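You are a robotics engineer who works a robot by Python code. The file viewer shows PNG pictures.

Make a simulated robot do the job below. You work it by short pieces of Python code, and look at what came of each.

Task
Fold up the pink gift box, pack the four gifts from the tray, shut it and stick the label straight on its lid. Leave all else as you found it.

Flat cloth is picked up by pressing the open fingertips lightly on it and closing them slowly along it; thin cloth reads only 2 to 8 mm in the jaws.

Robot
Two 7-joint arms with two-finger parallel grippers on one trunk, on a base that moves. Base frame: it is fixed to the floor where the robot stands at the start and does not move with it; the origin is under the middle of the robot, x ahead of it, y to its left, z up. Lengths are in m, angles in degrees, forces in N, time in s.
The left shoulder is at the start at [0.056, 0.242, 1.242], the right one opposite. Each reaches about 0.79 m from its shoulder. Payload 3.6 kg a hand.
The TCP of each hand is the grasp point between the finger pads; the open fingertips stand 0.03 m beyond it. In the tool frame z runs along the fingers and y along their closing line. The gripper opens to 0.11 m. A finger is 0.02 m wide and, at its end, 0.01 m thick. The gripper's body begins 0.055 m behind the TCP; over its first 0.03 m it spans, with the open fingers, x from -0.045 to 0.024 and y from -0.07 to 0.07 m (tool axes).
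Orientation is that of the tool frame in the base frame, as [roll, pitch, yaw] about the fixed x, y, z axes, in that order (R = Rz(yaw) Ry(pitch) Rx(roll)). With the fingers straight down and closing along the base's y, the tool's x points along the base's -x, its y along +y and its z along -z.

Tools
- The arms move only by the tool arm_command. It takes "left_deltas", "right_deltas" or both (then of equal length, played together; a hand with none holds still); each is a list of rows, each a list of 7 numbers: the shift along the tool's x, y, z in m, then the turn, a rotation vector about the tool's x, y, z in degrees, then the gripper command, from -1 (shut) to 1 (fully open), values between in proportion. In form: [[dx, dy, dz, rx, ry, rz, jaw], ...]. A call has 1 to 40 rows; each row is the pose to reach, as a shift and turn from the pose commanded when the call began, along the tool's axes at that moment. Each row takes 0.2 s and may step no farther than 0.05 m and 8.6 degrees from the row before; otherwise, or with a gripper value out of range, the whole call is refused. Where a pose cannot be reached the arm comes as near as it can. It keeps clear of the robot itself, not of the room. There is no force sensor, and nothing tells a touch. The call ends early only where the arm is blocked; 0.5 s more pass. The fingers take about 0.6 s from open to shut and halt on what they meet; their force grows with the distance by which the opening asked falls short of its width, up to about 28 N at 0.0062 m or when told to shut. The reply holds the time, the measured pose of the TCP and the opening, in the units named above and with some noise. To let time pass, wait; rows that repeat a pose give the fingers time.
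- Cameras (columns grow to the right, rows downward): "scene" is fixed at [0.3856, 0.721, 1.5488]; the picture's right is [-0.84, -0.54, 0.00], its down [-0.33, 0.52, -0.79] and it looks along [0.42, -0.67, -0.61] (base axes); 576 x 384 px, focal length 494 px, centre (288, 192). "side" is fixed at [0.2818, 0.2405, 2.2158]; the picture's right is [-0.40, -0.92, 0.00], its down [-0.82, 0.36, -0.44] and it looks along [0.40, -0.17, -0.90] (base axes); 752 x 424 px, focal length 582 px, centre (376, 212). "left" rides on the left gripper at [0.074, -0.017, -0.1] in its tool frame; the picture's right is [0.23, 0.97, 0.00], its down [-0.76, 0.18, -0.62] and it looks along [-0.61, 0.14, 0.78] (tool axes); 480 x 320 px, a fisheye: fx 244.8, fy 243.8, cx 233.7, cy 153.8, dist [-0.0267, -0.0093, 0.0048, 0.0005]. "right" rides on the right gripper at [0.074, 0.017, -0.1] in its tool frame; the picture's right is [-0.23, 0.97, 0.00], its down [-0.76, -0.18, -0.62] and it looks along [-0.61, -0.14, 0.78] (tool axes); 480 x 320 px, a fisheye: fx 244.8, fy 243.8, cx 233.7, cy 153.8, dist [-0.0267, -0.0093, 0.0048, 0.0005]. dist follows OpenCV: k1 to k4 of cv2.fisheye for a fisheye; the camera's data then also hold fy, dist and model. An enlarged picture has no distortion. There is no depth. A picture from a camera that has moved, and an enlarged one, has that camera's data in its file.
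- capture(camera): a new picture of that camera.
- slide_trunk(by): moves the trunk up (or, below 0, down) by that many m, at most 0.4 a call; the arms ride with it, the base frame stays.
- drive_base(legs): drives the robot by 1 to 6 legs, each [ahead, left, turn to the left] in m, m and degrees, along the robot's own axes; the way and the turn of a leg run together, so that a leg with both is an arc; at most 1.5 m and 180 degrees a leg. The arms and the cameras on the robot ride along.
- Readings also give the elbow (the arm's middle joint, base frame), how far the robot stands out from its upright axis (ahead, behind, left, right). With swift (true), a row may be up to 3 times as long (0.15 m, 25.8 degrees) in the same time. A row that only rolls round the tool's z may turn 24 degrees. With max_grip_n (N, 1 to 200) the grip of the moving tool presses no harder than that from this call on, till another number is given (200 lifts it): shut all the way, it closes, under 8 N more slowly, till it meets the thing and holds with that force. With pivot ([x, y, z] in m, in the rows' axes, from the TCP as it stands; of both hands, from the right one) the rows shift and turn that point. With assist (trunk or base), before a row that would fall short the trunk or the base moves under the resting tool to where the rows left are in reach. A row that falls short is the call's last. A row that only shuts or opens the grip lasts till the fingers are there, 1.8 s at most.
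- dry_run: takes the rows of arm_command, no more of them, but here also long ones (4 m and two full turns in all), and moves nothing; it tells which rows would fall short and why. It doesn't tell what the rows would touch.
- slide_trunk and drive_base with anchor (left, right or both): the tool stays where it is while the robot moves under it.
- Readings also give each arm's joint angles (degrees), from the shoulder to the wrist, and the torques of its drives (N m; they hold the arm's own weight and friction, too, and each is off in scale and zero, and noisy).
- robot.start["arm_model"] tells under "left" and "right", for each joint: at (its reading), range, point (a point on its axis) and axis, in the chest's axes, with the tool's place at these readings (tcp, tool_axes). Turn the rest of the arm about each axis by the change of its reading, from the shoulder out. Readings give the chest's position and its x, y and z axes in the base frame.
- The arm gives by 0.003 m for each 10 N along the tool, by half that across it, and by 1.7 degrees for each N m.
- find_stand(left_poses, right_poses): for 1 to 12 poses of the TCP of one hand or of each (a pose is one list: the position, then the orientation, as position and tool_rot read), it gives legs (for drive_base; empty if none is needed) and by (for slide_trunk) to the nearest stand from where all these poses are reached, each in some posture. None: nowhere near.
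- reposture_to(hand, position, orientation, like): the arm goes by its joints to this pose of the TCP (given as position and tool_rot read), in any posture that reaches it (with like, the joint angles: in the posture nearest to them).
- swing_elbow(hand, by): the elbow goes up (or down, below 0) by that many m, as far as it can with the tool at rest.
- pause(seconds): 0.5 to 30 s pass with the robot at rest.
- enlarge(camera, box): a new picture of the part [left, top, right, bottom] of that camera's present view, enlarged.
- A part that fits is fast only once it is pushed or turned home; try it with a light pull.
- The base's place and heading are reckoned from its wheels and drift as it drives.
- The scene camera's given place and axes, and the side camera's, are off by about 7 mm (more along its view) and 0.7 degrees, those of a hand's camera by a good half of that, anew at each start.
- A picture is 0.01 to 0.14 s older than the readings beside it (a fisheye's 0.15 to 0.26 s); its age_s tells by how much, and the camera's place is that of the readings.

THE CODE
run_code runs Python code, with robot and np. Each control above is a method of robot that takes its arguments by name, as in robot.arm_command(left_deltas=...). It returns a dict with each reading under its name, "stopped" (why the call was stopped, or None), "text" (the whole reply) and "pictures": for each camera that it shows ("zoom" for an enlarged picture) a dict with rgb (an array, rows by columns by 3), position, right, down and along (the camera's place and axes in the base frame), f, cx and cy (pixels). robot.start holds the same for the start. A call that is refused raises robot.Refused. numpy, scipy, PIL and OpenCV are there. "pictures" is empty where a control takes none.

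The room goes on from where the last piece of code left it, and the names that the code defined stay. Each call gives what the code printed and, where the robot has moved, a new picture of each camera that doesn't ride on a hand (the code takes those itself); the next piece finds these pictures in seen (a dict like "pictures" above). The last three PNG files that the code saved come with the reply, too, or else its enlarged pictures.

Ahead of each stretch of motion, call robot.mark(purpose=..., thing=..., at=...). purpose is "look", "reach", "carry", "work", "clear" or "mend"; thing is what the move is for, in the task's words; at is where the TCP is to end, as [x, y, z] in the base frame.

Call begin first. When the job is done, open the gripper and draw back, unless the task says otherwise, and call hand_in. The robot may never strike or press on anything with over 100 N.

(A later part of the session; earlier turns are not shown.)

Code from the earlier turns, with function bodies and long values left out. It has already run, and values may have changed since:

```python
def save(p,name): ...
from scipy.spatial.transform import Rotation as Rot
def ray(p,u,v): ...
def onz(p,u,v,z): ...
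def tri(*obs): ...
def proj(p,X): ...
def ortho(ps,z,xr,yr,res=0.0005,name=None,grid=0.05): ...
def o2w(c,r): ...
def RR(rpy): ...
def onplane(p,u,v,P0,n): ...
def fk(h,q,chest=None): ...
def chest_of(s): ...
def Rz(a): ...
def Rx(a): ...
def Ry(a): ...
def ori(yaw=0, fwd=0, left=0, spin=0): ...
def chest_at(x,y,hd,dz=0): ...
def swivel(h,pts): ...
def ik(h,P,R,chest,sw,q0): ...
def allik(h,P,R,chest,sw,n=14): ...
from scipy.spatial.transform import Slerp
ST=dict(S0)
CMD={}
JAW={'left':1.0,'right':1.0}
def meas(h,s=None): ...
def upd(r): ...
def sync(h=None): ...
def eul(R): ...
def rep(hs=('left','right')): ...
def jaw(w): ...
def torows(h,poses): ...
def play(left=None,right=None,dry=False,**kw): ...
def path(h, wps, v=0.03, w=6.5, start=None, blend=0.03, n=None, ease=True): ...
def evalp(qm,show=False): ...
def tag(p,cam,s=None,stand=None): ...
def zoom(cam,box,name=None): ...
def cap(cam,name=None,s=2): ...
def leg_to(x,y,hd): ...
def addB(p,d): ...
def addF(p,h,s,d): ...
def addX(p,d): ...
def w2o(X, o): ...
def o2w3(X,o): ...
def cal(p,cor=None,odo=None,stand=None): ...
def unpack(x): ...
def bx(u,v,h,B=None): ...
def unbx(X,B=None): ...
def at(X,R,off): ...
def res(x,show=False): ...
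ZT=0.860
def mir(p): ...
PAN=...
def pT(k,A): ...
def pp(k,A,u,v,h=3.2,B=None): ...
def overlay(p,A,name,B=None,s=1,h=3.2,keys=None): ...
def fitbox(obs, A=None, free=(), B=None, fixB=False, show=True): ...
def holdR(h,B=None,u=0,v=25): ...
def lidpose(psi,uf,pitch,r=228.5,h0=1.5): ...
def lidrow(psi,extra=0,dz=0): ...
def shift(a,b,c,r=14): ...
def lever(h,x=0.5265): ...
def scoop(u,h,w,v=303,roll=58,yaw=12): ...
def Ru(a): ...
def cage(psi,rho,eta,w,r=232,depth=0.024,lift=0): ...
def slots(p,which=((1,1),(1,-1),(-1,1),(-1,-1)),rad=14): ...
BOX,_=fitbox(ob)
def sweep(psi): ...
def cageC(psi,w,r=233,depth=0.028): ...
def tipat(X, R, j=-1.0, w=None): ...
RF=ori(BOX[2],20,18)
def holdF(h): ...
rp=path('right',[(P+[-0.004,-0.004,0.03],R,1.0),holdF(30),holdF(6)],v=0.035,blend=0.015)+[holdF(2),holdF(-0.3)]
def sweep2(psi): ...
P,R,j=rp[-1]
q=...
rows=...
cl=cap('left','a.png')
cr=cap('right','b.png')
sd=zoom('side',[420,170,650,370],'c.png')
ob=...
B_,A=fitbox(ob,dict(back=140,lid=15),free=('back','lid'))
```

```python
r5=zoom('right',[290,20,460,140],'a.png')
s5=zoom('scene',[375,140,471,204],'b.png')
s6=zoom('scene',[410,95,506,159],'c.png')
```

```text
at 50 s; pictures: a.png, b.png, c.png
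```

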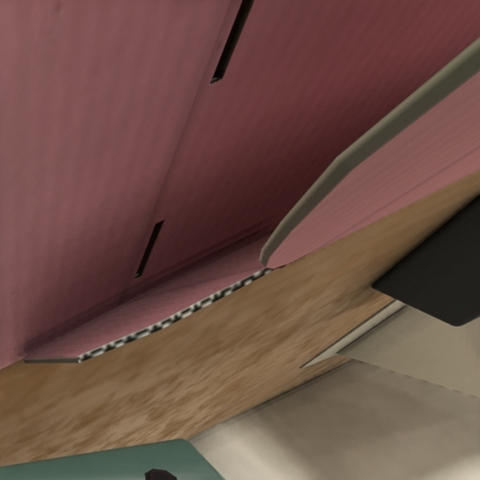

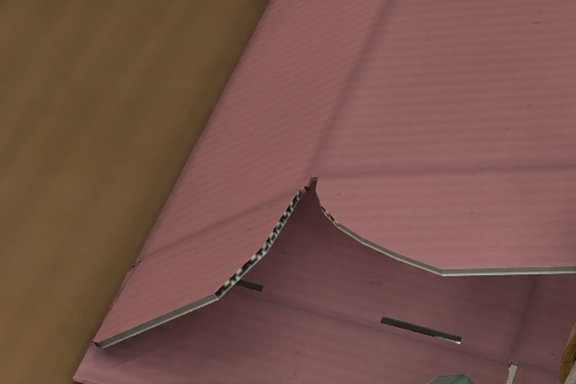

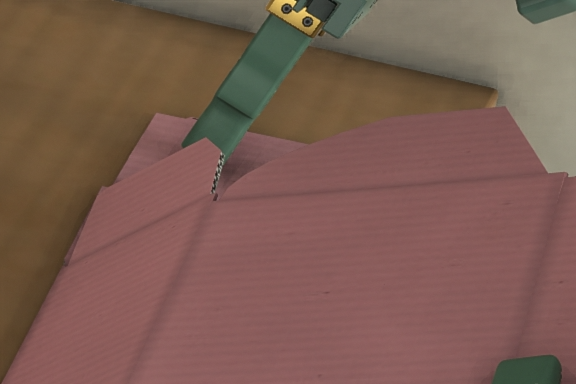

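```python
ob2=ob[:4]+ob[9:11]+ob[12:]+[(sd,'ebL',(-176.9,131.3,0),(240,231)),(sd,'ebR',(176.9,131.3,0),(492,87)),
(s5,'ebL',(-176.9,131.3,0),(215,294)),(s5,'ebL',(-176.9,131.3,3.2),(219,299)),(s5,'ebL',(-176.9,78.6,3.2),(101,348)),(s5,'back',(-110.1,149,0),(305,187)),(s5,'wL',(-170.7,210.3,0),(442,270)),(s5,'sideL',(-191.6,72.5),(75,381)),(s5,'base',(-106.7,-37.6),(421,330)),
(s6,'ebR',(176.9,131.3,0),(207,138)),(s6,'wR',(170.7,257,0),(505,107)),(s6,'inR',(274,65.5),(155,114)),(s6,'back',(110.1,149,0),(213,194)),(r5,'ebR',(176.9,131.3,3.2),(80,358)),(r5,'ebR',(176.9,78.6,3.2),(25,358)),(r5,'back',(110.1,149,3.2),(268,268))]
for HM in(1.6,3.2):
    B_,A=fitbox(ob2,dict(back=140,lid=15),free=('back','lid','ebL','ebR'))
overlay(s5,A,'a.png',B=B_,h=0);overlay(r5,A,'b.png',B=B_)
```

```text
box [ 0.6021 -0.3244  6.3584] {'back': 138.1, 'lid': 21.3, 'ebL': -3.3, 'ebR': -3.0} res [-1.2  0.5  0.   1.   1.9 -1.9  1.  -0.8  0.1 -0.2  0.1 -1.4  0.3 -0.1 -0.3 -0.5 -0.8 -2.   1.3 -1.1 -1.9 -0.8 -0.5  0.1 -0.2  0.9 -0.3  0.5 -0.5  1.1 -0.6
 -0.3  0.4 -1.2  0.5  0.2 -1.5 -0.3 -1.1 -2.2  0.4 -1.5 -0.1  0.  -1.4 -2.3 -0.6 -0.   4.4 -7.2]
box [ 0.6025 -0.3242  6.3347] {'back': 139.3, 'lid': 20.8, 'ebL': -1.6, 'ebR': -1.1} res [-1.6  0.1 -0.4  0.7  1.5 -2.1  0.6 -0.9  0.4 -0.1  0.4 -1.3  0.4  0.1 -0.4  0.1 -1.  -1.3  1.6 -0.6 -1.2 -0.1  0.1  0.1  0.4  0.8 -0.4 -0.5 -0.6 -0.3 -0.1
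 -1.1 -0.1 -1.2  0.   0.2 -0.4 -0.3 -0.2 -2.5  0.1 -1.5 -0.1 -1.4 -0.9 -2.9  0.2  0.5  6.6 -5.6]
at 50 s; pictures: a.png, b.png
```

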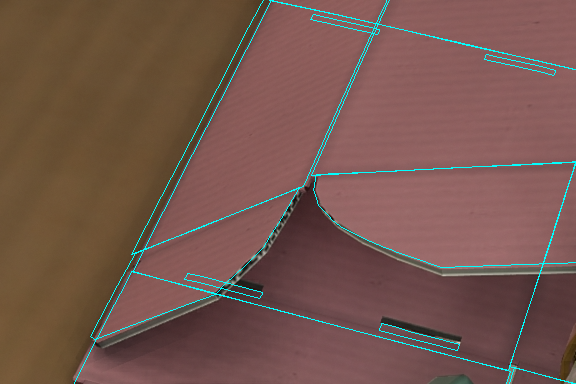

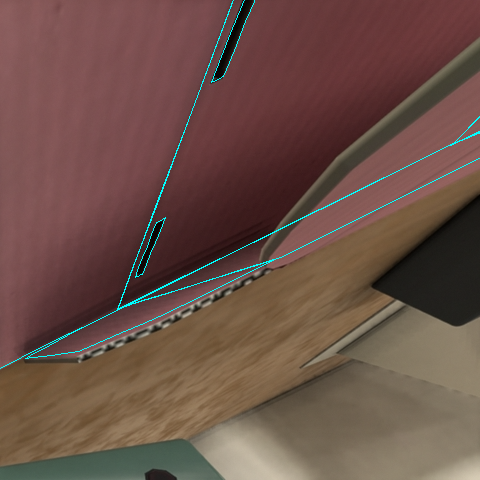

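```python
HM=1.6;BOXo=BOX.copy();BOX=np.array([0.6021,-0.3244,6.35])
RV=ori(BOX[2],0,5)
def pressback(th,dh=0,r=60,u=25):
    X=pp('back',dict(back=th),u,71.8+r,0)+[0,0,dh/1000]
    return at(X,RV,[0.01,0,0.03]),RV,-1.0
P,R=CMD['right']
rp=path('right',[(P+[-0.004,-0.004,0.085],ori(BOX[2],8,12)),pressback(138,50),pressback(138,12)],v=0.04,blend=0.025)
rp+=[pressback(a) for a in(138,143,148,153,157,160)]
play(right=rp,dry=True)
robot.mark(purpose='work',thing='back wall of the pink gift box',at=list(map(float,rp[-1][0])))
play(right=rp);rep()
s5=zoom('scene',[375,130,495,210],'b.png');cl=cap('left','a.png');sd=zoom('side',[420,170,650,370],'c.png')
```

```text
every row is in reach
left P [ 0.4633 -0.2406  0.9559] err mm [-1.7  1.6 -2.1] rot err [-0.1 -0.2  0.2] open 0.0202 
    q [ -31.   -1.   -2.  129.  108.  -75. -132.] elb [0.1743, 0.0578, 0.9783] tq [-0.01, -1.84, -1.52, 5.76, 0.54, 0.2, -0.02]
right P [ 0.6332 -0.3489  0.9207] err mm [2.2 0.1 7.2] rot err [-0.1 -0.8  0. ] open 0.0 
    q [  52.    1.  -52.   82.   92. -135.   81.] elb [0.3999, -0.5168, 1.0368] tq [3.69, -1.92, -0.67, 1.39, 0.82, 0.2, 0.02]
at 54 s; pictures: scene, side, b.png, a.png, c.png
```

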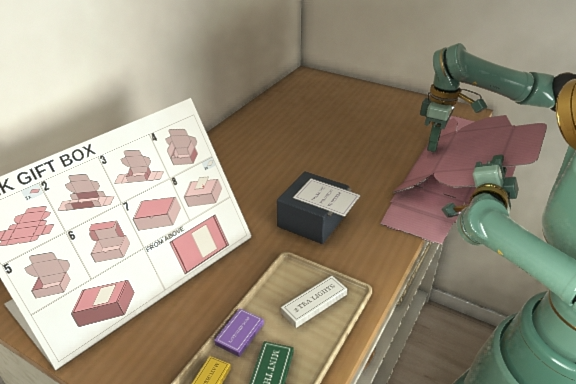

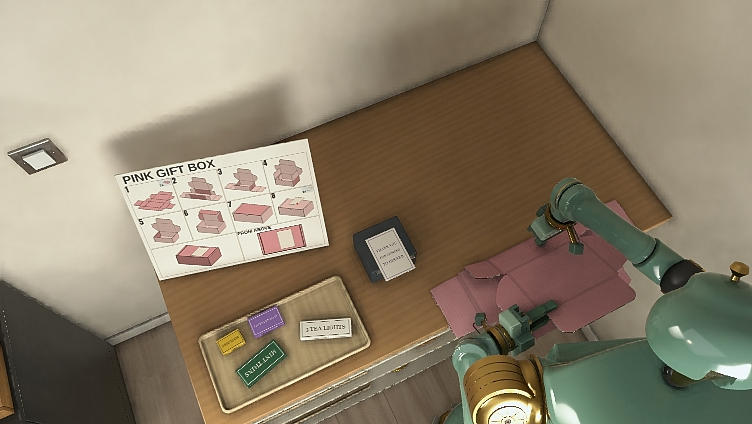

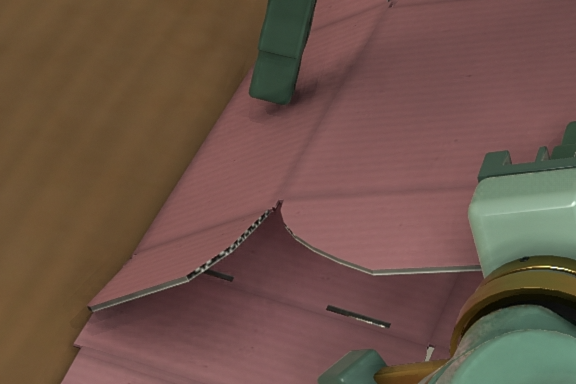

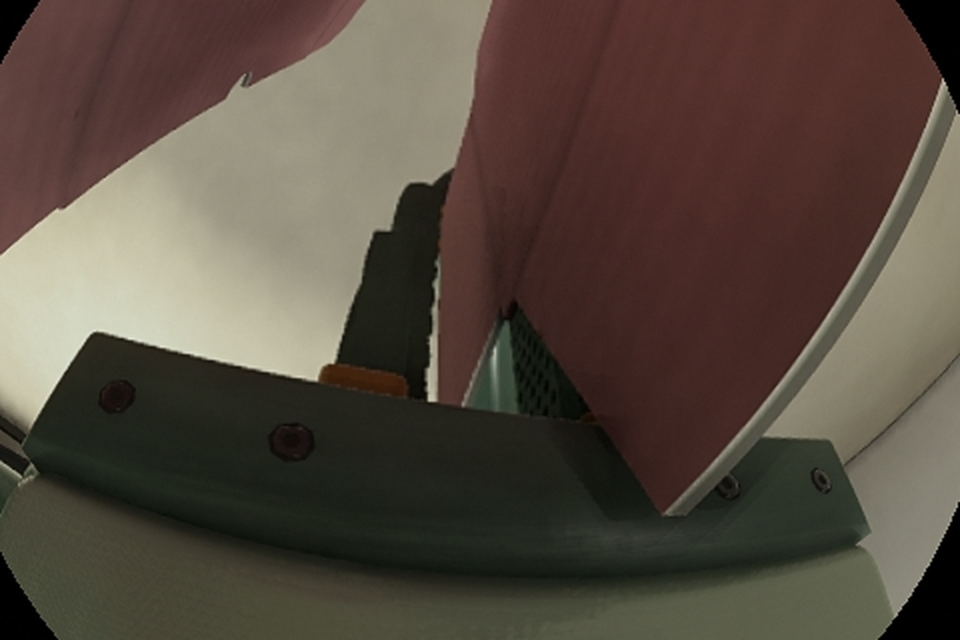

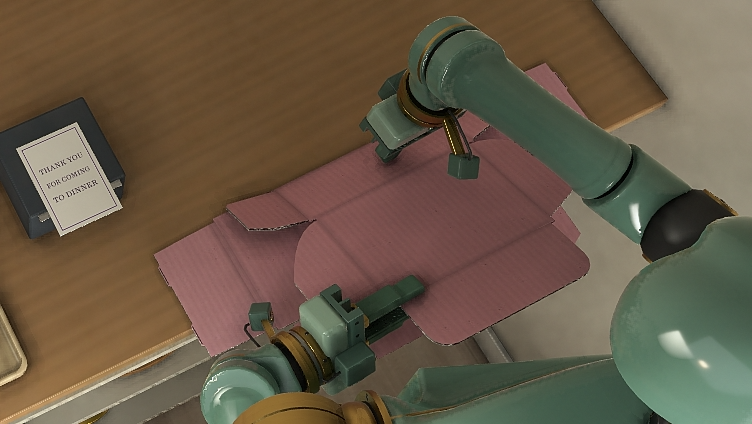

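```python
ob=[(sd,'inL',(-274,65.5),(153,255)),(sd,'sideL',(-191.6,72.5),(211,219)),(sd,'inR',(274,65.5),(545,64)),(sd,'ebL',(-176.9,131.3,0),(247,230)),(sd,'lid',(-102.4,149,0),(315,221)),(sd,'lid',(102.4,288,0),(552,219)),
(s5,'ebL',(-176.9,131.3,0),(187,276)),(s5,'ebL',(-176.9,78.6,3.2),(93,311)),(s5,'back',(-110.1,149,0),(274,206)),(s5,'wL',(-170.7,210.3,0),(372,270)),(s5,'sideL',(-191.6,72.5),(75,345)),(s5,'base',(-106.7,-37.6),(359,317)),(cl,'wL',(-170.7,257),(333,257.5)),(cl,'wL',(-102.4,282),(257,151))]
B_,A=fitbox(ob,dict(back=150,lid=5),free=('back','lid','ebL'))
A['ebR']=A['ebL'];overlay(sd,A,'a.png',B=B_,h=0)
P,R=meas('left');print('L tips in box frame',unbx(P+R@[0,0,0.03],B_),'palm',unbx(P+R@[0.024,0,-0.055],B_))
X=pp('wL',A,-170.7,257,1.6,B_);print('wing corner in L frame',(R.T@(X-P)*1000).round(1))
X=pp('flap',A,-97.5,300,1.6,B_);print('flap edge in L frame',(R.T@(X-P)*1000).round(1))
```

```text
box [ 0.5852 -0.3282  2.6732] {'back': 142.6, 'lid': 13.1, 'ebL': -9.4} res [-0.3  0.5  1.7  0.7  0.7 -0.9  1.1  0.9 -0.4 -3.3  0.7  0.2 -0.7  0.  -1.1 -0.1 -0.5  3.  -0.4  0.5  0.4 -0.1  0.4  0.8  0.8  0.9 -0.  -1.1]
L tips in box frame [ -63.196  -116.3147   95.9475] palm [-149.1022  -98.5088   85.746 ]
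wing corner in L frame [ 31.4  11.5 -76.1]
flap edge in L frame [-14.6   9.6  -4.7]
at 54 s; pictures: a.png
```

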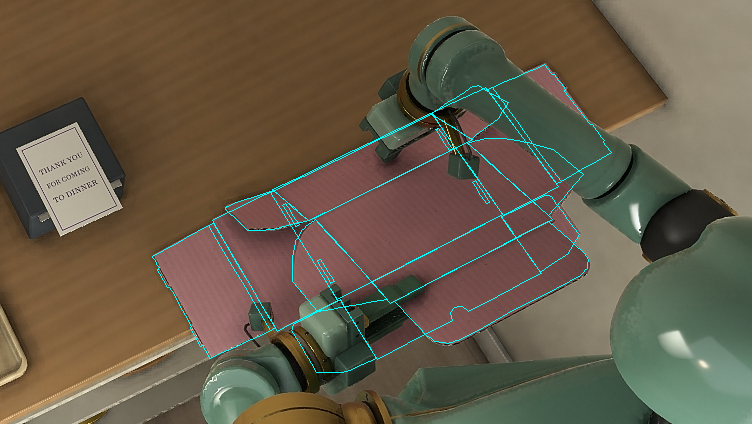

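```python
BOX=B_.copy()
P,R=CMD['left'];Pp=P+R@[0,0.0075,0]
robot.mark(purpose='mend',thing='pink gift box',at=list(map(float,Pp+[0.027,0,0])))
play(left=[(P+R@[0,0.004,0],R,jaw(0.011)),(Pp,R,-1.0),(Pp,R,-1.0)],max_grip_n=12);print(ST['left_opening'])
B3=BOX+[0.027,0.001,0]
Pr_,Rr_=CMD['right']
BOX=B3;RF=ori(BOX[2],20,18)
rp=path('right',[(Pr_+[0.004,-0.003,0.05],Rr_),tipat(bx(170,45,95),ori(BOX[2],8,12)),tipat(bx(250,20,60),RF)],v=0.04,blend=0.02)
lp=[(Pp,R,-1.0)]*2+path('left',[(Pp+[0.027,0.001,0.006],R,-1.0)],n=len(rp)-2)
print(len(rp));play(left=lp,right=rp);rep()
sd=zoom('side',[420,170,650,370],'c.png');s5=zoom('scene',[375,130,495,210],'b.png');cl=cap('left','a.png')
```

```text
0.003
9
left P [ 0.4939 -0.2389  0.9718] err mm [-1.3  2.   1. ] rot err [ 0.2 -0.2 -0.1] open 0.003 
    q [ -25.    2.   -2.  129.  107.  -74. -125.] elb [0.2098, 0.0625, 0.9608] tq [1.06, -0.64, -1.08, 6.26, 0.74, 0.21, -0.04]
right P [ 0.6411 -0.5753  0.9527] err mm [-1.9  1.  -0.5] rot err [-0.1 -0.3  0.3] open 0.0 
    q [  41.   22.  -19.   90.   90. -118.   45.] elb [0.31, -0.6161, 1.0142] tq [17.75, 3.5, 3.15, 3.47, 0.05, 0.09, 0.13]
at 57 s; pictures: scene, side, c.png, b.png, a.png
```

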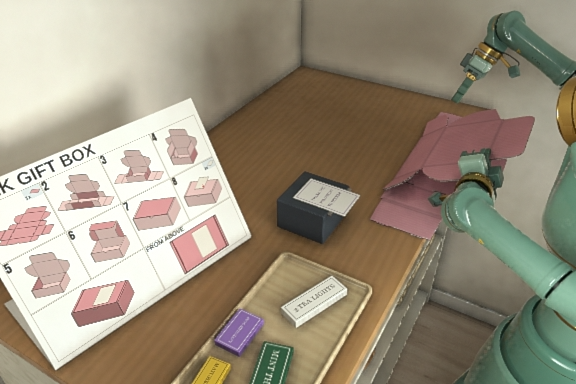

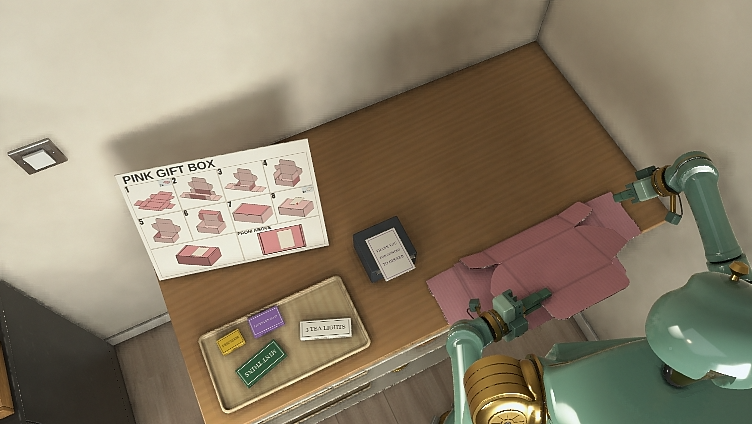

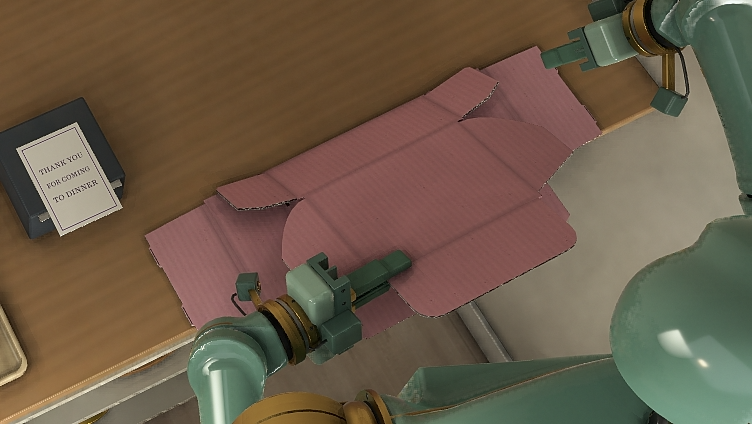

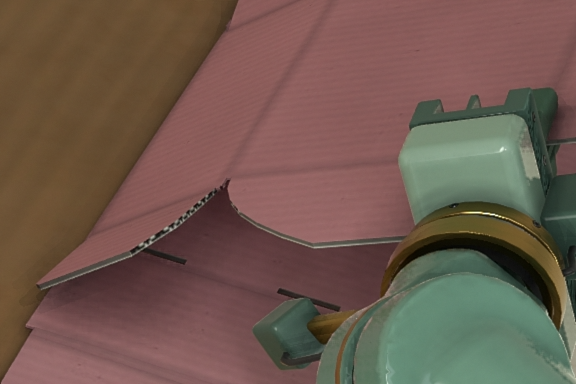

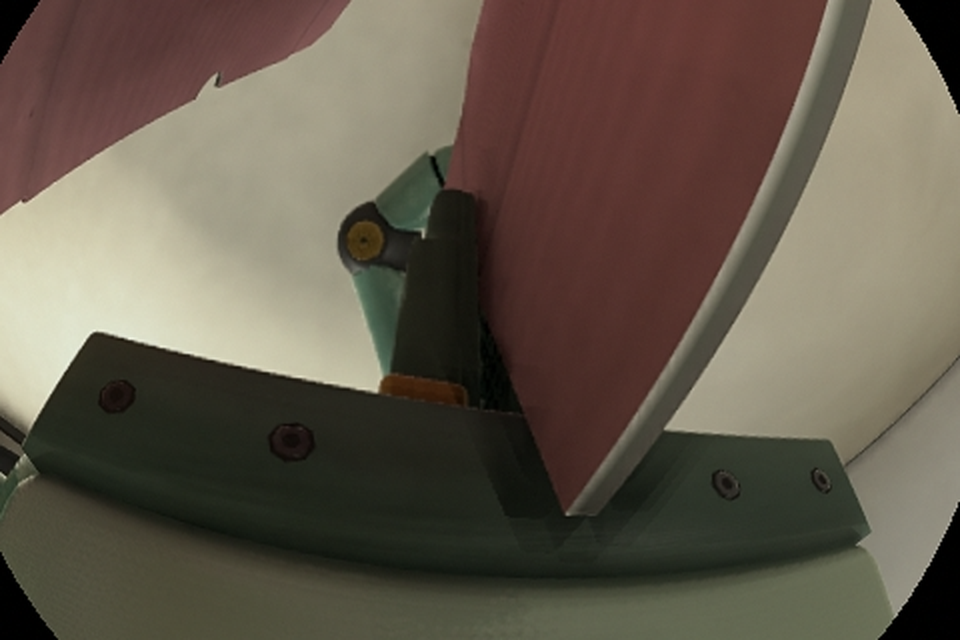

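```python
ob=[(sd,'inL',(-274,65.5),(145,236)),(sd,'sideL',(-191.6,72.5),(203,200)),(sd,'inR',(274,65.5),(536,46)),(sd,'inR',(274,-65.5),(602,133)),(s5,'sideL',(-191.6,72.5),(26,325)),(s5,'base',(-106.7,-37.6),(309,300))]
B_,A=fitbox(ob)
BOX=B3.copy()
P,R=CMD['left'];X=unbx(P+R@[0,0,0.03]);print(X,np.hypot(X[1]-71.8,X[2]-1.6),np.degrees(np.arctan2(X[2]-1.6,X[1]-71.8)))
rows=[cageC(a,w,r=r,depth=0.031) for a,w,r in((150,0.015,216),(145,0.025,219),(138,0.035,222),(131,0.045,224),(124,0.055,226),(117,0.07,226),(110,0.085,226),(103,0.1,226),(97,0.11,226),(94,0.11,226))]
print(np.degrees(Rot.from_matrix(R.T@rows[0][1]).magnitude()),rows[0][0]-P)
robot.mark(purpose='work',thing='back wall of the pink gift box',at=list(map(float,rows[-1][0])))
play(left=rows,max_grip_n=200);rep(['left'])
cl=cap('left','a.png');sd=zoom('side',[420,130,650,340],'c.png');cr=cap('right','b.png')
```

```text
box [ 0.6104 -0.3303  2.6545] {} res [-0.3 -0.7  1.3  0.1 -0.7  0.2 -0.4  0.4  0.6 -0.1  0.  -0.4]
[ -61.6768 -111.5976  110.7543] 213.42291110873555 149.239811748672
5.586569650359709 [-0.0026  0.0047 -0.0012]
left P [ 0.6619 -0.2246  1.0871] err mm [-1.8  3.6  0.1] rot err [ 0.1 -0.2 -0.6] open 0.11 
    q [ 12.  26.  -3. 118. 116. -66. -39.] elb [0.4377, 0.1149, 0.9647] tq [10.49, 3.97, 1.94, 5.41, 0.48, 0.59, 0.01]
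at 60 s; pictures: scene, side, a.png, c.png, b.png
```

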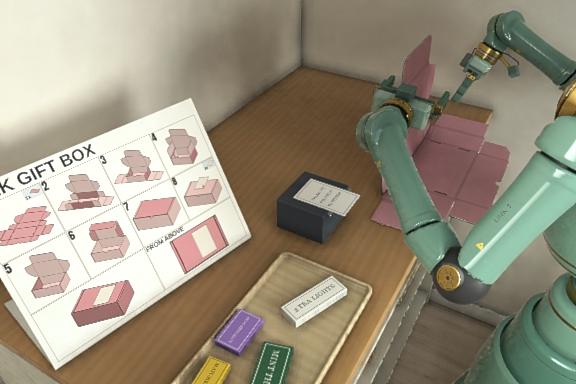

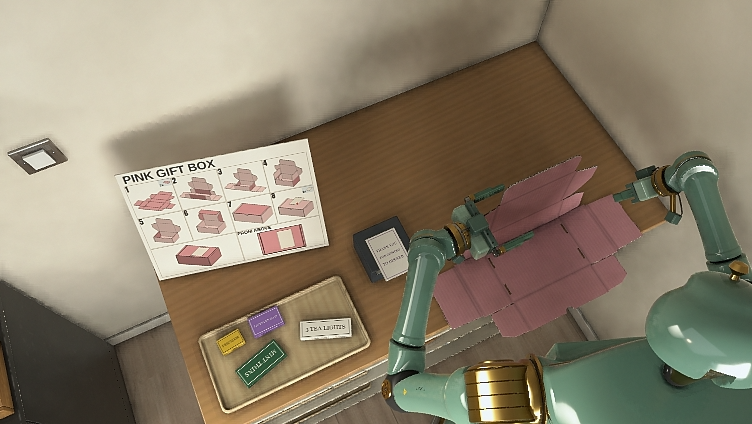

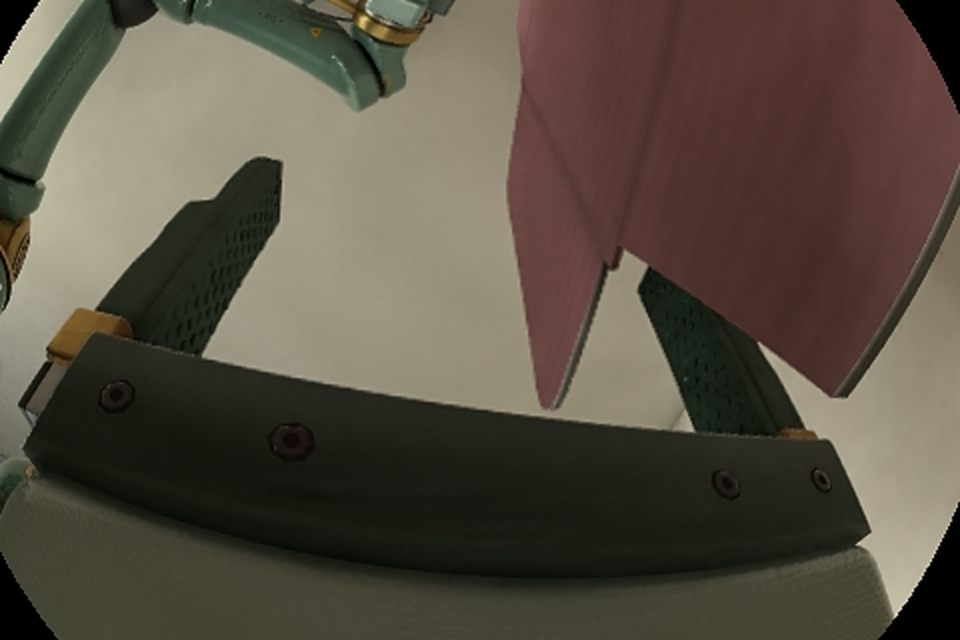

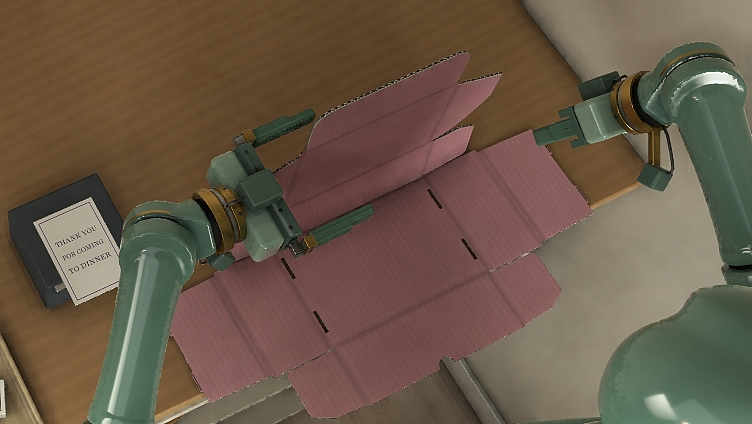

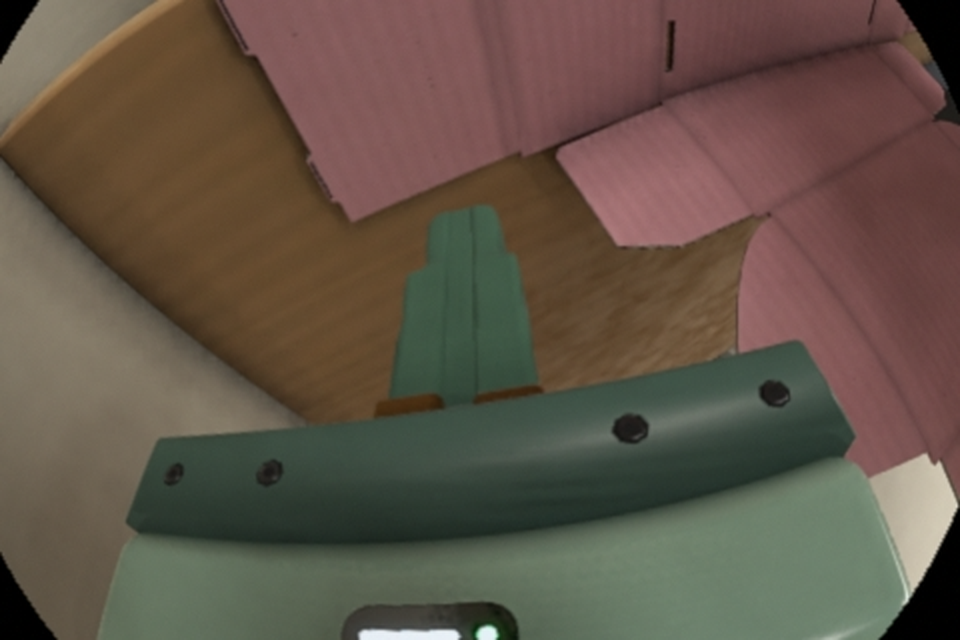

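```python
ob=slots(sd,rad=6)+[(sd,'inR',(274,65.5),(532,129)),(sd,'ebR',(176.9,131.3),(473,128)),(sd,'wR',(170.7,257),(502,75)),(cr,'ebR',(176.9,131.3),(309,122.5)),(cr,'ebR',(176.9,78.6),(278,77.5)),(cr,'back',(110.1,149),(379,106)),(cr,'back',(110.1,71.8),(332,52)),(cr,'inR',(274,65.5),(176,110.5)),(cl,'wL',(-170.7,257),(417,198)),(cl,'wL',(-102.4,282),(310,124)),(cr,'lid',(102.4,288),(467,231))]
BOX,A=fitbox(ob,dict(back=80,lid=8),free=('back','lid','ebR'))
A['ebL']=A['ebR'];overlay(sd,A,'a.png');overlay(cr,A,'b.png',s=2)
```

```text
slot 1 1 [109.3  30.8   3.2] [ 3.7 28.5  0. ]
slot 1 -1 [108.7 -44.6   3.2] [ 3.9 28.5  0. ]
slot -1 1 [-104.    33.4    3.2] [ 4.2 29.4  0. ]
slot -1 -1 [-104.7  -42.5    3.2] [ 4.  28.8  0. ]
box [ 0.6068 -0.3296  2.0436] {'back': 81.2, 'lid': 5.1, 'ebR': -4.9} res [-0.1 -0.1 -0.4 -0.2 -0.   0.2 -0.5 -0.4 -1.7 -0.3  0.4 -3.  -0.2 -1.3 -0.3 -2.1 -0.   0.  -0.6 -1.5 -2.4 -3.4 -0.4 -1.4  0.4 -0.1 -0.9 -1.1 -0.3 -3. ]
at 60 s; pictures: a.png, b.png
```

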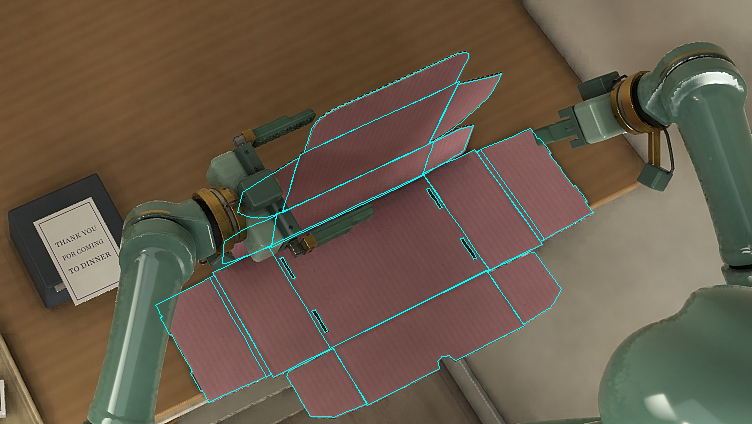

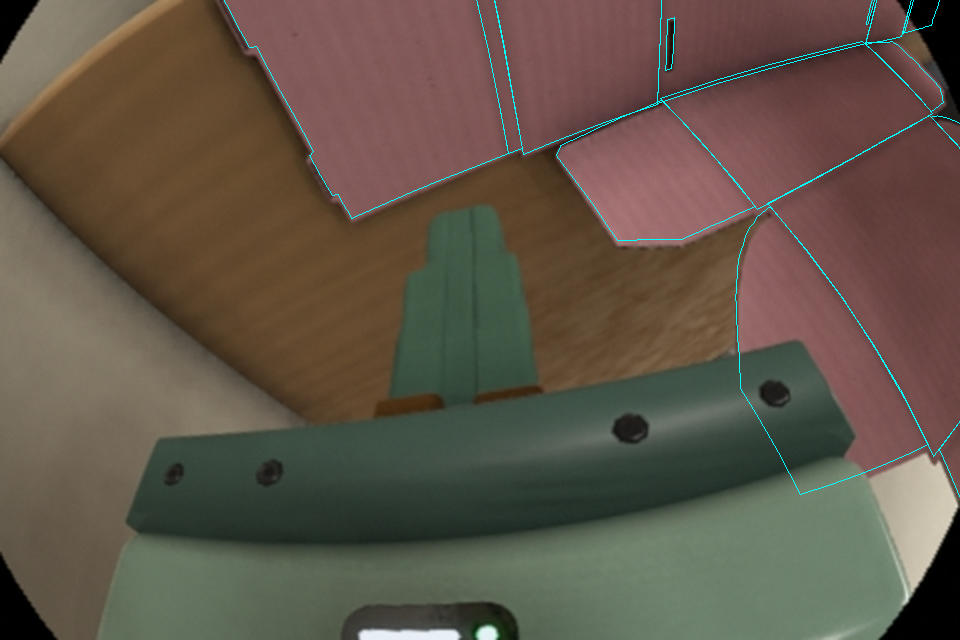

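```python
from scipy.spatial import cKDTree
P,R=cl['tool']
for q in[(47.5,166.5),(415,220),(12,222),(435,266)]:
    print((R.T@(onplane(cal(cl),*q,P+R[:,0]*0.024,R[:,0])-P)*1000).round(1))
def boxpts(x,y,z,s=4):
    g=[np.linspace(a,b,max(2,int(np.ceil(abs(b-a)/s))+1)) for a,b in(x,y,z)];G=np.stack(np.meshgrid(*g,indexing='ij'),-1)
    m=np.zeros(G.shape[:3],bool);m[[0,-1]]=True;m[:,[0,-1]]=True;m[:,:,[0,-1]]=True;return G[m]
def cyl(r,z0,z1,s=8): return np.array([[r*np.cos(a),r*np.sin(a),z] for a in np.linspace(0,2*np.pi,int(2*np.pi*r/s),endpoint=False) for z in np.linspace(z0,z1,int(abs(z1-z0)/s)+2)])
_i=np.arange(400)+.5;_ph=np.arccos(1-2*_i/400);_th=np.pi*(1+5**.5)*_i;SPH=np.c_[np.cos(_th)*np.sin(_ph),np.sin(_th)*np.sin(_ph),np.cos(_ph)]
_HC={}
def handparts(h,j):
    w=round((j+1)*55)
    if (h,w) not in _HC:
        s=-1 if h=='left' else 1;d={}
        for n,g in(('f+',1),('f-',-1)):
            d[n]=np.r_[boxpts((-10,10),(g*w/2,g*(w/2+10)),(0,30),2.5),boxpts((-10,10),(g*w/2,g*(w/2+14)),(-45,0),3.5),boxpts((-11,11),(g*(w/2+1),g*(w/2+16)),(-55,-45))]
        d['body']=np.r_[boxpts((-24,24),(-62,62),(-72,-55),6),boxpts((-24,24),(-54,54),(-105,-72),7),boxpts((-45,-24),(-19,19),(-90,-55),6),boxpts((-8,8),(-max(60,w/2+16),max(60,w/2+16)),(-68,-55),6)]
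        d['wrist']=np.r_[cyl(40,-105,-140),cyl(48,-140,-190),SPH*64+[0,0,-190]]
        d['cam']=np.r_[SPH[::3]*23+[82,s*19,-111],boxpts((35,80),(s*5,s*25),(-135,-118),7)]
        _HC[h,w]={k:v/1000 for k,v in d.items()}
    return _HC[h,w]
def polydist(Q,pl):
    pl=np.array(pl,float);a=pl;b=np.roll(pl,-1,0);e=b-a;q=Q[:,None,:2]-a
    t=np.clip((q*e).sum(-1)/(e*e).sum(-1),0,1);d=np.linalg.norm(q-t[...,None]*e,axis=-1).min(1)
    x,y=Q[:,0:1],Q[:,1:2];c=((a[:,1]>y)!=(b[:,1]>y))&(x<e[:,0]*(y-a[:,1])/(e[:,1]+1e-12)+a[:,0]);ins=c.sum(1)%2==1
    dz=np.abs(Q[:,2]-1.6)-1.6
    return np.where(ins,dz,np.hypot(d,np.maximum(dz,0)))
def tobox(X,B=None):
    B=BOX if B is None else B;d=(X-np.array([B[0],B[1],ZT]))@Rz(B[2])*1000;return np.c_[-d[:,1],d[:,0],d[:,2]]
def aabb(X,lo,hi): return np.linalg.norm(np.maximum(np.maximum(np.array(lo)-X,X-np.array(hi)),0),axis=1).min()*1000
def clear(h,pose,A,other=None,lim=8,B=None):
    P,R,j=pose;out={}
    if other is not None:
        oh='left' if h=='right' else 'right';T=cKDTree(np.concatenate([other[0]+v@other[1].T for v in handparts(oh,other[2]).values()]))
    for n,v in handparts(h,j).items():
        X=P+v@R.T;U=tobox(X,B)
        for k in PAN:
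            Rk,t=pT(k,A);Q=(U-t)@Rk;m=np.abs(Q[:,2]-1.6)<lim+2
            if m.any():
                d=polydist(Q[m],PAN[k][3]).min()
                if d<lim: out[n+'/'+k]=round(float(d),1)
        edge=0.557-0.031*(X[:,1]+0.32)
        for k,d,l in(('wall',(X[:,1].min()+0.715)*1000,25),('table',np.hypot(np.maximum(edge-X[:,0],0),np.maximum(X[:,2]-ZT,0)).min()*1000,lim),('disp',aabb(X,(0.678,-0.05,0.85),(0.825,0.072,0.939)),20)):
            if d<l: out[n+'/'+k]=round(float(d),1)
        if other is not None:
            d=T.query(X)[0].min()*1000
            if d<25: out[n+'/other']=round(float(d),1)
    return out
def check(h,poses,As,other=None,every=1,**kw):
    for i,p in enumerate(poses):
        if i%every==0 or i==len(poses)-1:
            o=other[min(i,len(other)-1)] if isinstance(other,list) else other
            c=clear(h,p,As[min(i,len(As)-1)] if isinstance(As,list) else As,o,**kw)
            if c: print(h[0],i,c)
def cur(h): return CMD[h][0],CMD[h][1],JAW[h]
ANG=dict(back=81,lid=5,ebL=-5,ebR=-5)
RLh=ori(BOX[2],3,-16)
def holdL(h,u=-38,v=12,R=None):
    R=RLh if R is None else R;return tipat(bx(u,v,h),R)
P,R=CMD['left']
lp=path('left',[(P+R@[0,0,-0.05]+[-0.005,0,0],R,0.8),(bx(-135,-10,215),ori(BOX[2],25,-55),0),(holdL(90)[0]+[-0.008,0.01,0],ori(BOX[2],5,-20),-1),holdL(8)],v=0.04,w=8,blend=0.025)+[holdL(2),holdL(-1.5)]
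def pushfront(th,gap=0,u=62):
    tilt=np.interp(th,[100,143],[45,28]);R=ori(BOX[2],tilt,10)
    if th<45: X=pp('front',dict(front=th),u,-149,-gap);off=[-0.01,0,0.03-0.018]
    else: X=pp('front',dict(front=th),u,-71.8-np.interp(th,[45,100],[59,62]),-gap);off=[-0.01,0,0.03]
    return at(X,R,off),R,-1.0
p0=pushfront(0);pre=(p0[0]+[-0.02,0,0.0],p0[1],-1.0)
rp=path('right',[(bx(200,-130,110),ori(BOX[2],35,15)),(pre[0]+[-0.008,-0.01,0.04],pre[1]),(pre[0]+[0.006,0,-0.006],pre[1])],v=0.04,blend=0.02)
print(len(lp),len(rp));check('left',lp,ANG,rp);check('right',rp,ANG)
ths=[0,5,11,19,28,37,46,56,66,77,88,99,110,120,129,136,141,144,146]
fr=[pushfront(t) for t in ths]
check('right',fr,[dict(ANG,front=t) for t in ths],lp[-1],every=2)
check('left',[lp[-1]]*len(ths),[dict(ANG,front=t) for t in ths],every=2)
play(left=lp,right=rp+fr,dry=True)
```

```text
[ 24.  -51.2 -56.7]
[ 24.   55.2 -57. ]
[ 24.  -51.6 -74.3]
[ 24.   55.  -75.2]
24 11
l 3 {'f+/wL': 1.8}
l 4 {'f+/wL': -0.9}
l 5 {'f+/wL': 4.8}
l 21 {'f+/base': 4.8, 'f-/base': 7.6}
l 22 {'f+/base': -1.2, 'f+/table': 2.0, 'f-/base': 1.6, 'f-/table': 4.8}
l 23 {'f+/base': -1.6, 'f+/table': 0.0, 'f-/base': -1.6, 'f-/table': 1.3}
r 0 {'wrist/wall': 23.7}
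r 9 {'f+/front': 6.6, 'f-/front': 7.8}
r 0 {'f+/front': -1.4, 'f-/front': 0.3}
r 2 {'f+/front': -1.4, 'f-/front': 0.3}
r 4 {'f+/front': -0.7, 'f-/front': 0.1}
r 6 {'f+/front': -1.2, 'f-/front': 0.0}
r 8 {'f+/front': -0.7, 'f-/front': -0.0}
r 10 {'f+/front': -0.1, 'f-/front': -0.0}
r 12 {'f+/front': -0.0, 'f-/front': -0.6}
r 14 {'f+/front': 0.0, 'f-/front': -1.1}
r 16 {'f+/front': -0.0, 'f-/front': -1.3}
r 18 {'f+/front': 0.0, 'f-/front': -1.4}
l 0 {'f+/base': -1.6, 'f+/table': 0.0, 'f-/base': -1.6, 'f-/table': 1.3}
l 2 {'f+/base': -1.6, 'f+/table': 0.0, 'f-/base': -1.6, 'f-/table': 1.3}
l 4 {'f+/base': -1.6, 'f+/table': 0.0, 'f-/base': -1.6, 'f-/table': 1.3}
l 6 {'f+/base': -1.6, 'f+/table': 0.0, 'f-/base': -1.6, 'f-/table': 1.3}
l 8 {'f+/base': -1.6, 'f+/table': 0.0, 'f-/base': -1.6, 'f-/table': 1.3}
l 10 {'f+/base': -1.6, 'f+/table': 0.0, 'f-/base': -1.6, 'f-/table': 1.3}
l 12 {'f+/base': -1.6, 'f+/table': 0.0, 'f-/base': -1.6, 'f-/table': 1.3}
l 14 {'f+/base': -1.6, 'f+/table': 0.0, 'f-/base': -1.6, 'f-/table': 1.3}
l 16 {'f+/base': -1.6, 'f+/table': 0.0, 'f-/base': -1.6, 'f-/table': 1.3}
l 18 {'f+/base': -1.6, 'f+/table': 0.0, 'f-/base': -1.6, 'f-/table': 1.3}
left hand would fall short: row 9, 10, 11, 12, 13, 14, 15, 16, 17 (row 9: joint 4 at its end (1 is at the shoulder); short by 0.004 m and 4.0 degrees; another posture of the arm reaches the last pose; with assist the robot looks for a place from which the rows are in reach)
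right hand would fall short: row 7, 8, 9 (row 7: joint 4 at its end (1 is at the shoulder); short by 0.03 m and 2.0 degrees; another posture of the arm reaches the last pose; with assist the robot looks for a place from which the rows are in reach)
at 60 s; pictures: scene, side
```

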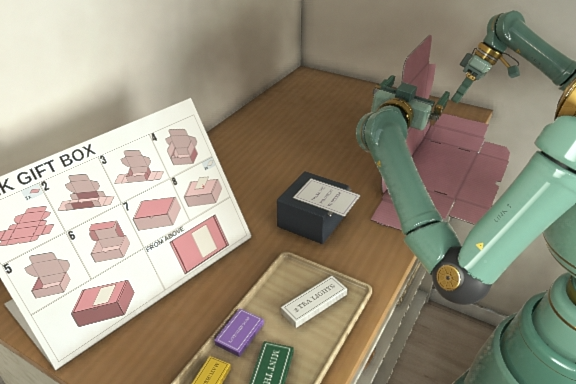

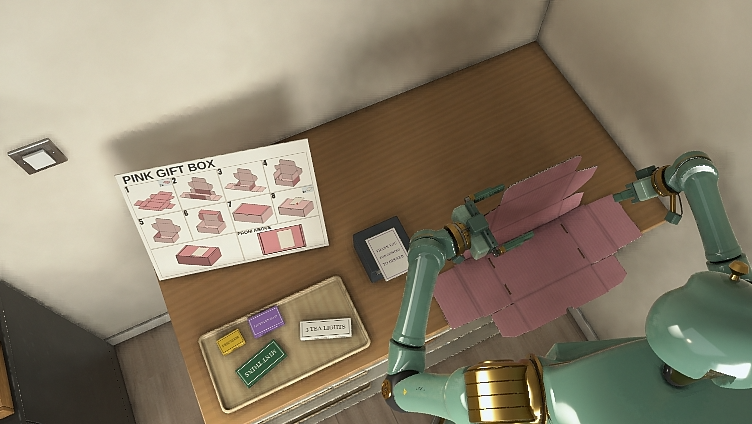

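```python
P,R=CMD['left']
w1=(P+R@[0,0,-0.045]+[-0.004,0,0],R,0.9)
lp0=path('left',[w1],v=0.03);check('left',lp0,ANG)
robot.mark(purpose='clear',thing='lid of the pink gift box',at=list(map(float,w1[0])))
play(left=lp0)
before={h:meas(h) for h in CMD}
r=upd(robot.slide_trunk(by=0.06,anchor='both'));print(r['text']);rep()
```

```text
time_s: 62.5
left_position: [0.6561, -0.181, 1.0876]
left_tool_rot: [91.9, 85.8, 4.4]
left_opening: 0.1039
left_joint angles: [3.3, 25.1, 2.5, 111.0, 126.2, -73.3, -51.5]
left_joint torques: [8.75, 5.33, 2.47, 6.27, 0.71, 0.4, 0.11]
left_elbow: [0.3886, 0.1262, 1.0151]
right_position: [0.6418, -0.5748, 0.9511]
right_tool_rot: [161.2, 19.1, 176.6]
right_opening: 0.0
right_joint angles: [36.3, 18.0, -17.6, 80.6, 79.8, -108.1, 31.7]
right_joint torques: [18.17, 2.86, 2.63, 4.45, 0.15, 0.03, 0.08]
right_elbow: [0.2974, -0.5912, 1.062]
trunk travel left (down, up): [-0.417, 0.347]
robot x, y, heading: [0.1997, -0.2009, -19.9]
stands out: [0.579, 0.305, 0.439, 0.397]
chest position: [0.2204, -0.211, 1.3002]
chest axes: [[0.9377, -0.3413, -0.0656], [0.3421, 0.9397, 0.0], [0.0617, -0.0224, 0.9978]]
left P [ 0.6561 -0.181   1.0876] err mm [-1.5  2.2  0.6] rot err [ 0.1 -0.2 -0.2] open 0.1039 
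    q [  3.  25.   2. 111. 126. -73. -52.] elb [0.3886, 0.1262, 1.0151] tq [8.75, 5.33, 2.47, 6.27, 0.71, 0.4, 0.11]
right P [ 0.6418 -0.5748  0.9511] err mm [-1.2  1.5 -2.1] rot err [-0.3 -0.1  0.3] open 0.0 
    q [  36.   18.  -18.   81.   80. -108.   32.] elb [0.2974, -0.5912, 1.062] tq [18.17, 2.86, 2.63, 4.45, 0.15, 0.03, 0.08]
at 63 s; pictures: scene, side
```

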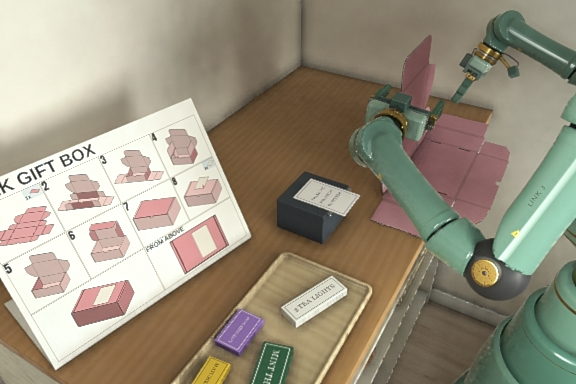

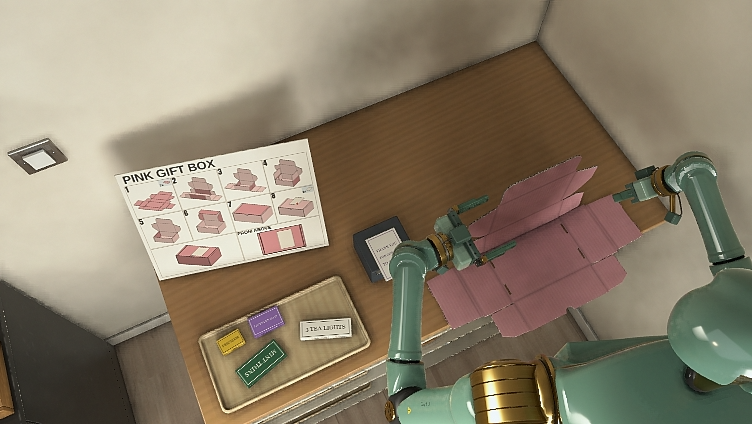

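```python
P,R=CMD['left']
Rm=Slerp([0,1],Rot.from_matrix([R,RLh]))
lp=path('left',[(bx(-146,15,222),Rm(0.12).as_matrix(),0.0),(bx(-100,5,150),Rm(0.55).as_matrix(),-1),(holdL(50)[0]+[-0.003,0.005,0],Rm(0.95).as_matrix(),-1),holdL(8)],v=0.04,w=8,blend=0.02)+[holdL(2),holdL(-1.5)]
def pushfront(th,gap=0,u=62):
    tilt=np.interp(th,[0,30,100,143],[42,45,45,28]);R=ori(BOX[2],tilt,10)
    if th<45: X=pp('front',dict(front=th),u,-149,-gap);off=[-0.01,0,0.03-0.018]
    else: X=pp('front',dict(front=th),u,-71.8-np.interp(th,[45,100],[59,62]),-gap);off=[-0.01,0,0.03]
    return at(X,R,off),R,-1.0
p0=pushfront(0);pre=p0[0]+[-0.024,0,-0.004]
rp=path('right',[(bx(190,-110,85),ori(BOX[2],30,15)),(pre+[0.0,-0.02,0.045],p0[1]),(pre,p0[1]),(pre+[0.016,0,-0.006],p0[1])],v=0.035,blend=0.012,n=len(lp))
print(len(lp),len(rp));check('left',lp[:-3],ANG,rp);check('right',rp,ANG)
fr=[pushfront(t) for t in ths]
play(left=lp,right=rp+fr,dry=True)
for h,ps in(('left',lp),('right',rp+fr)):
    q=np.array(ST[h+'_joint angles'])
    for P,R,j in ps[::4]+[ps[-1]]:
        q,e=ik(h,P,R,chest_of(ST),30,q);F=fk(h,q,chest_of(ST));print(h[0],q.round(),round(e,1),'elbow',F[2][3].round(2),'wrist',F[2][5].round(3))
```

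```text
18 18
r 0 {'wrist/wall': 21.7}
every row is in reach
l [  0.  24.   3. 116. 120. -70. -46.] 0.0 elbow [0.38 0.13 1.01] wrist [0.628 0.006 1.092]
l [ -6.  25.  -5. 131.  78. -64.   2.] 0.0 elbow [0.35 0.14 1.01] wrist [ 0.556 -0.036  1.115]
l [  7.  26. -24. 130.  55. -84.  57.] 0.0 elbow [0.4  0.11 1.01] wrist [ 0.547 -0.11   1.129]
l [  24.   18.  -38.  113.   64. -110.   96.] 0.0 elbow [0.47 0.04 1.02] wrist [ 0.587 -0.203  1.126]
l [  28.   14.  -42.   96.   65. -108.  102.] 0.0 elbow [0.48 0.01 1.03] wrist [ 0.614 -0.24   1.077]
l [  28.   13.  -42.   96.   64. -107.  101.] 0.0 elbow [0.48 0.01 1.03] wrist [ 0.614 -0.24   1.073]
r [  35.   21.  -20.   84.   81. -106.   34.] 0.0 elbow [ 0.29 -0.6   1.06] wrist [ 0.567 -0.629  1.122]
r [  15.   24.  -14.  110.   75. -103.   38.] 0.0 elbow [ 0.19 -0.59  1.02] wrist [ 0.469 -0.592  1.111]
r [ -4.  25. -13. 127.  60. -91.  36.] 0.0 elbow [ 0.1  -0.56  1.01] wrist [ 0.382 -0.54   1.09 ]
r [-16.  31. -28. 133.  30. -68.  43.] 0.0 elbow [ 0.04 -0.56  1.03] wrist [ 0.312 -0.465  1.052]
r [-10.  35. -46. 123.   9. -56.  58.] 0.0 elbow [ 0.06 -0.58  1.03] wrist [ 0.303 -0.427  0.994]
r [ -7.  34. -46. 125.  12. -61.  58.] 0.0 elbow [ 0.07 -0.58  1.03] wrist [ 0.317 -0.426  1.013]
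r [ -4.  33. -44. 130.  17. -68.  58.] 0.0 elbow [ 0.09 -0.58  1.02] wrist [ 0.333 -0.427  1.049]
r [  4.  29. -44. 128.  24. -75.  59.] 0.0 elbow [ 0.13 -0.58  1.02] wrist [ 0.372 -0.426  1.069]
r [ 16.  21. -43. 118.  44. -91.  59.] 0.0 elbow [ 0.2  -0.56  1.01] wrist [ 0.446 -0.428  1.086]
r [ 20.  19. -43. 111.  50. -96.  59.] 0.0 elbow [ 0.23 -0.56  1.02] wrist [ 0.477 -0.429  1.084]
r [ 20.  19. -43. 111.  50. -96.  59.] 0.0 elbow [ 0.23 -0.56  1.02] wrist [ 0.477 -0.429  1.084]
at 63 s; pictures: scene, side
```

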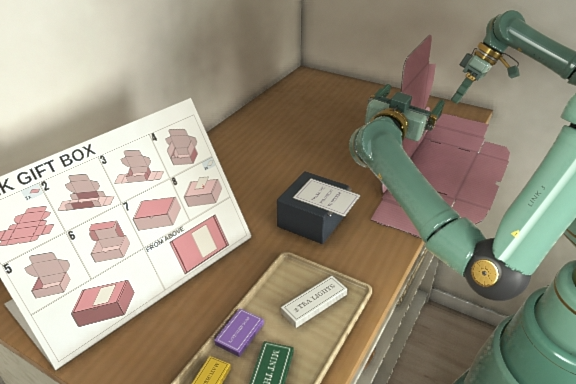

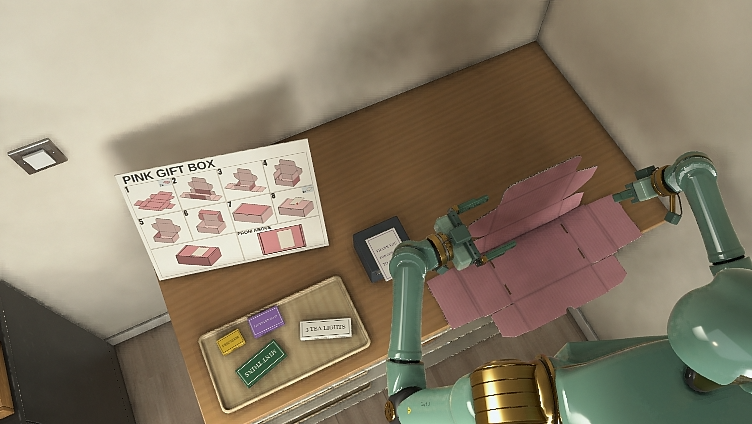

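```python
robot.mark(purpose='reach',thing='front wall of the pink gift box',at=list(map(float,rp[-1][0])))
play(left=lp,right=rp);rep()
cr=cap('right','a.png');cl=cap('left','b.png');sd=zoom('side',[420,130,650,340],'c.png')
overlay(sd,ANG,'c.png');overlay(cr,ANG,'a.png',s=2,keys=['front','efR','efL','base'],h=0)
```

```text
left P [ 0.6255 -0.2894  0.8938] err mm [-0.4  2.7  3.2] rot err [-0.2 -0.1  0.1] open 0.0 
    q [  16.   -5.  -20.   96.   50. -119.   85.] elb [0.3976, -0.0554, 1.0031] tq [8.97, -3.1, -0.94, 5.0, 0.07, -0.1, 0.11]
right P [ 0.4357 -0.3972  0.8518] err mm [-1.   0.6 -0.4] rot err [-0.1 -0.1  0.1] open 0.0 
    q [-25.  12. -22. 121.  21. -56.  19.] elb [0.0219, -0.4524, 1.0146] tq [-0.32, -0.59, -0.01, 4.91, -0.01, 0.37, -0.04]
at 67 s; pictures: scene, side, b.png, c.png, a.png
```

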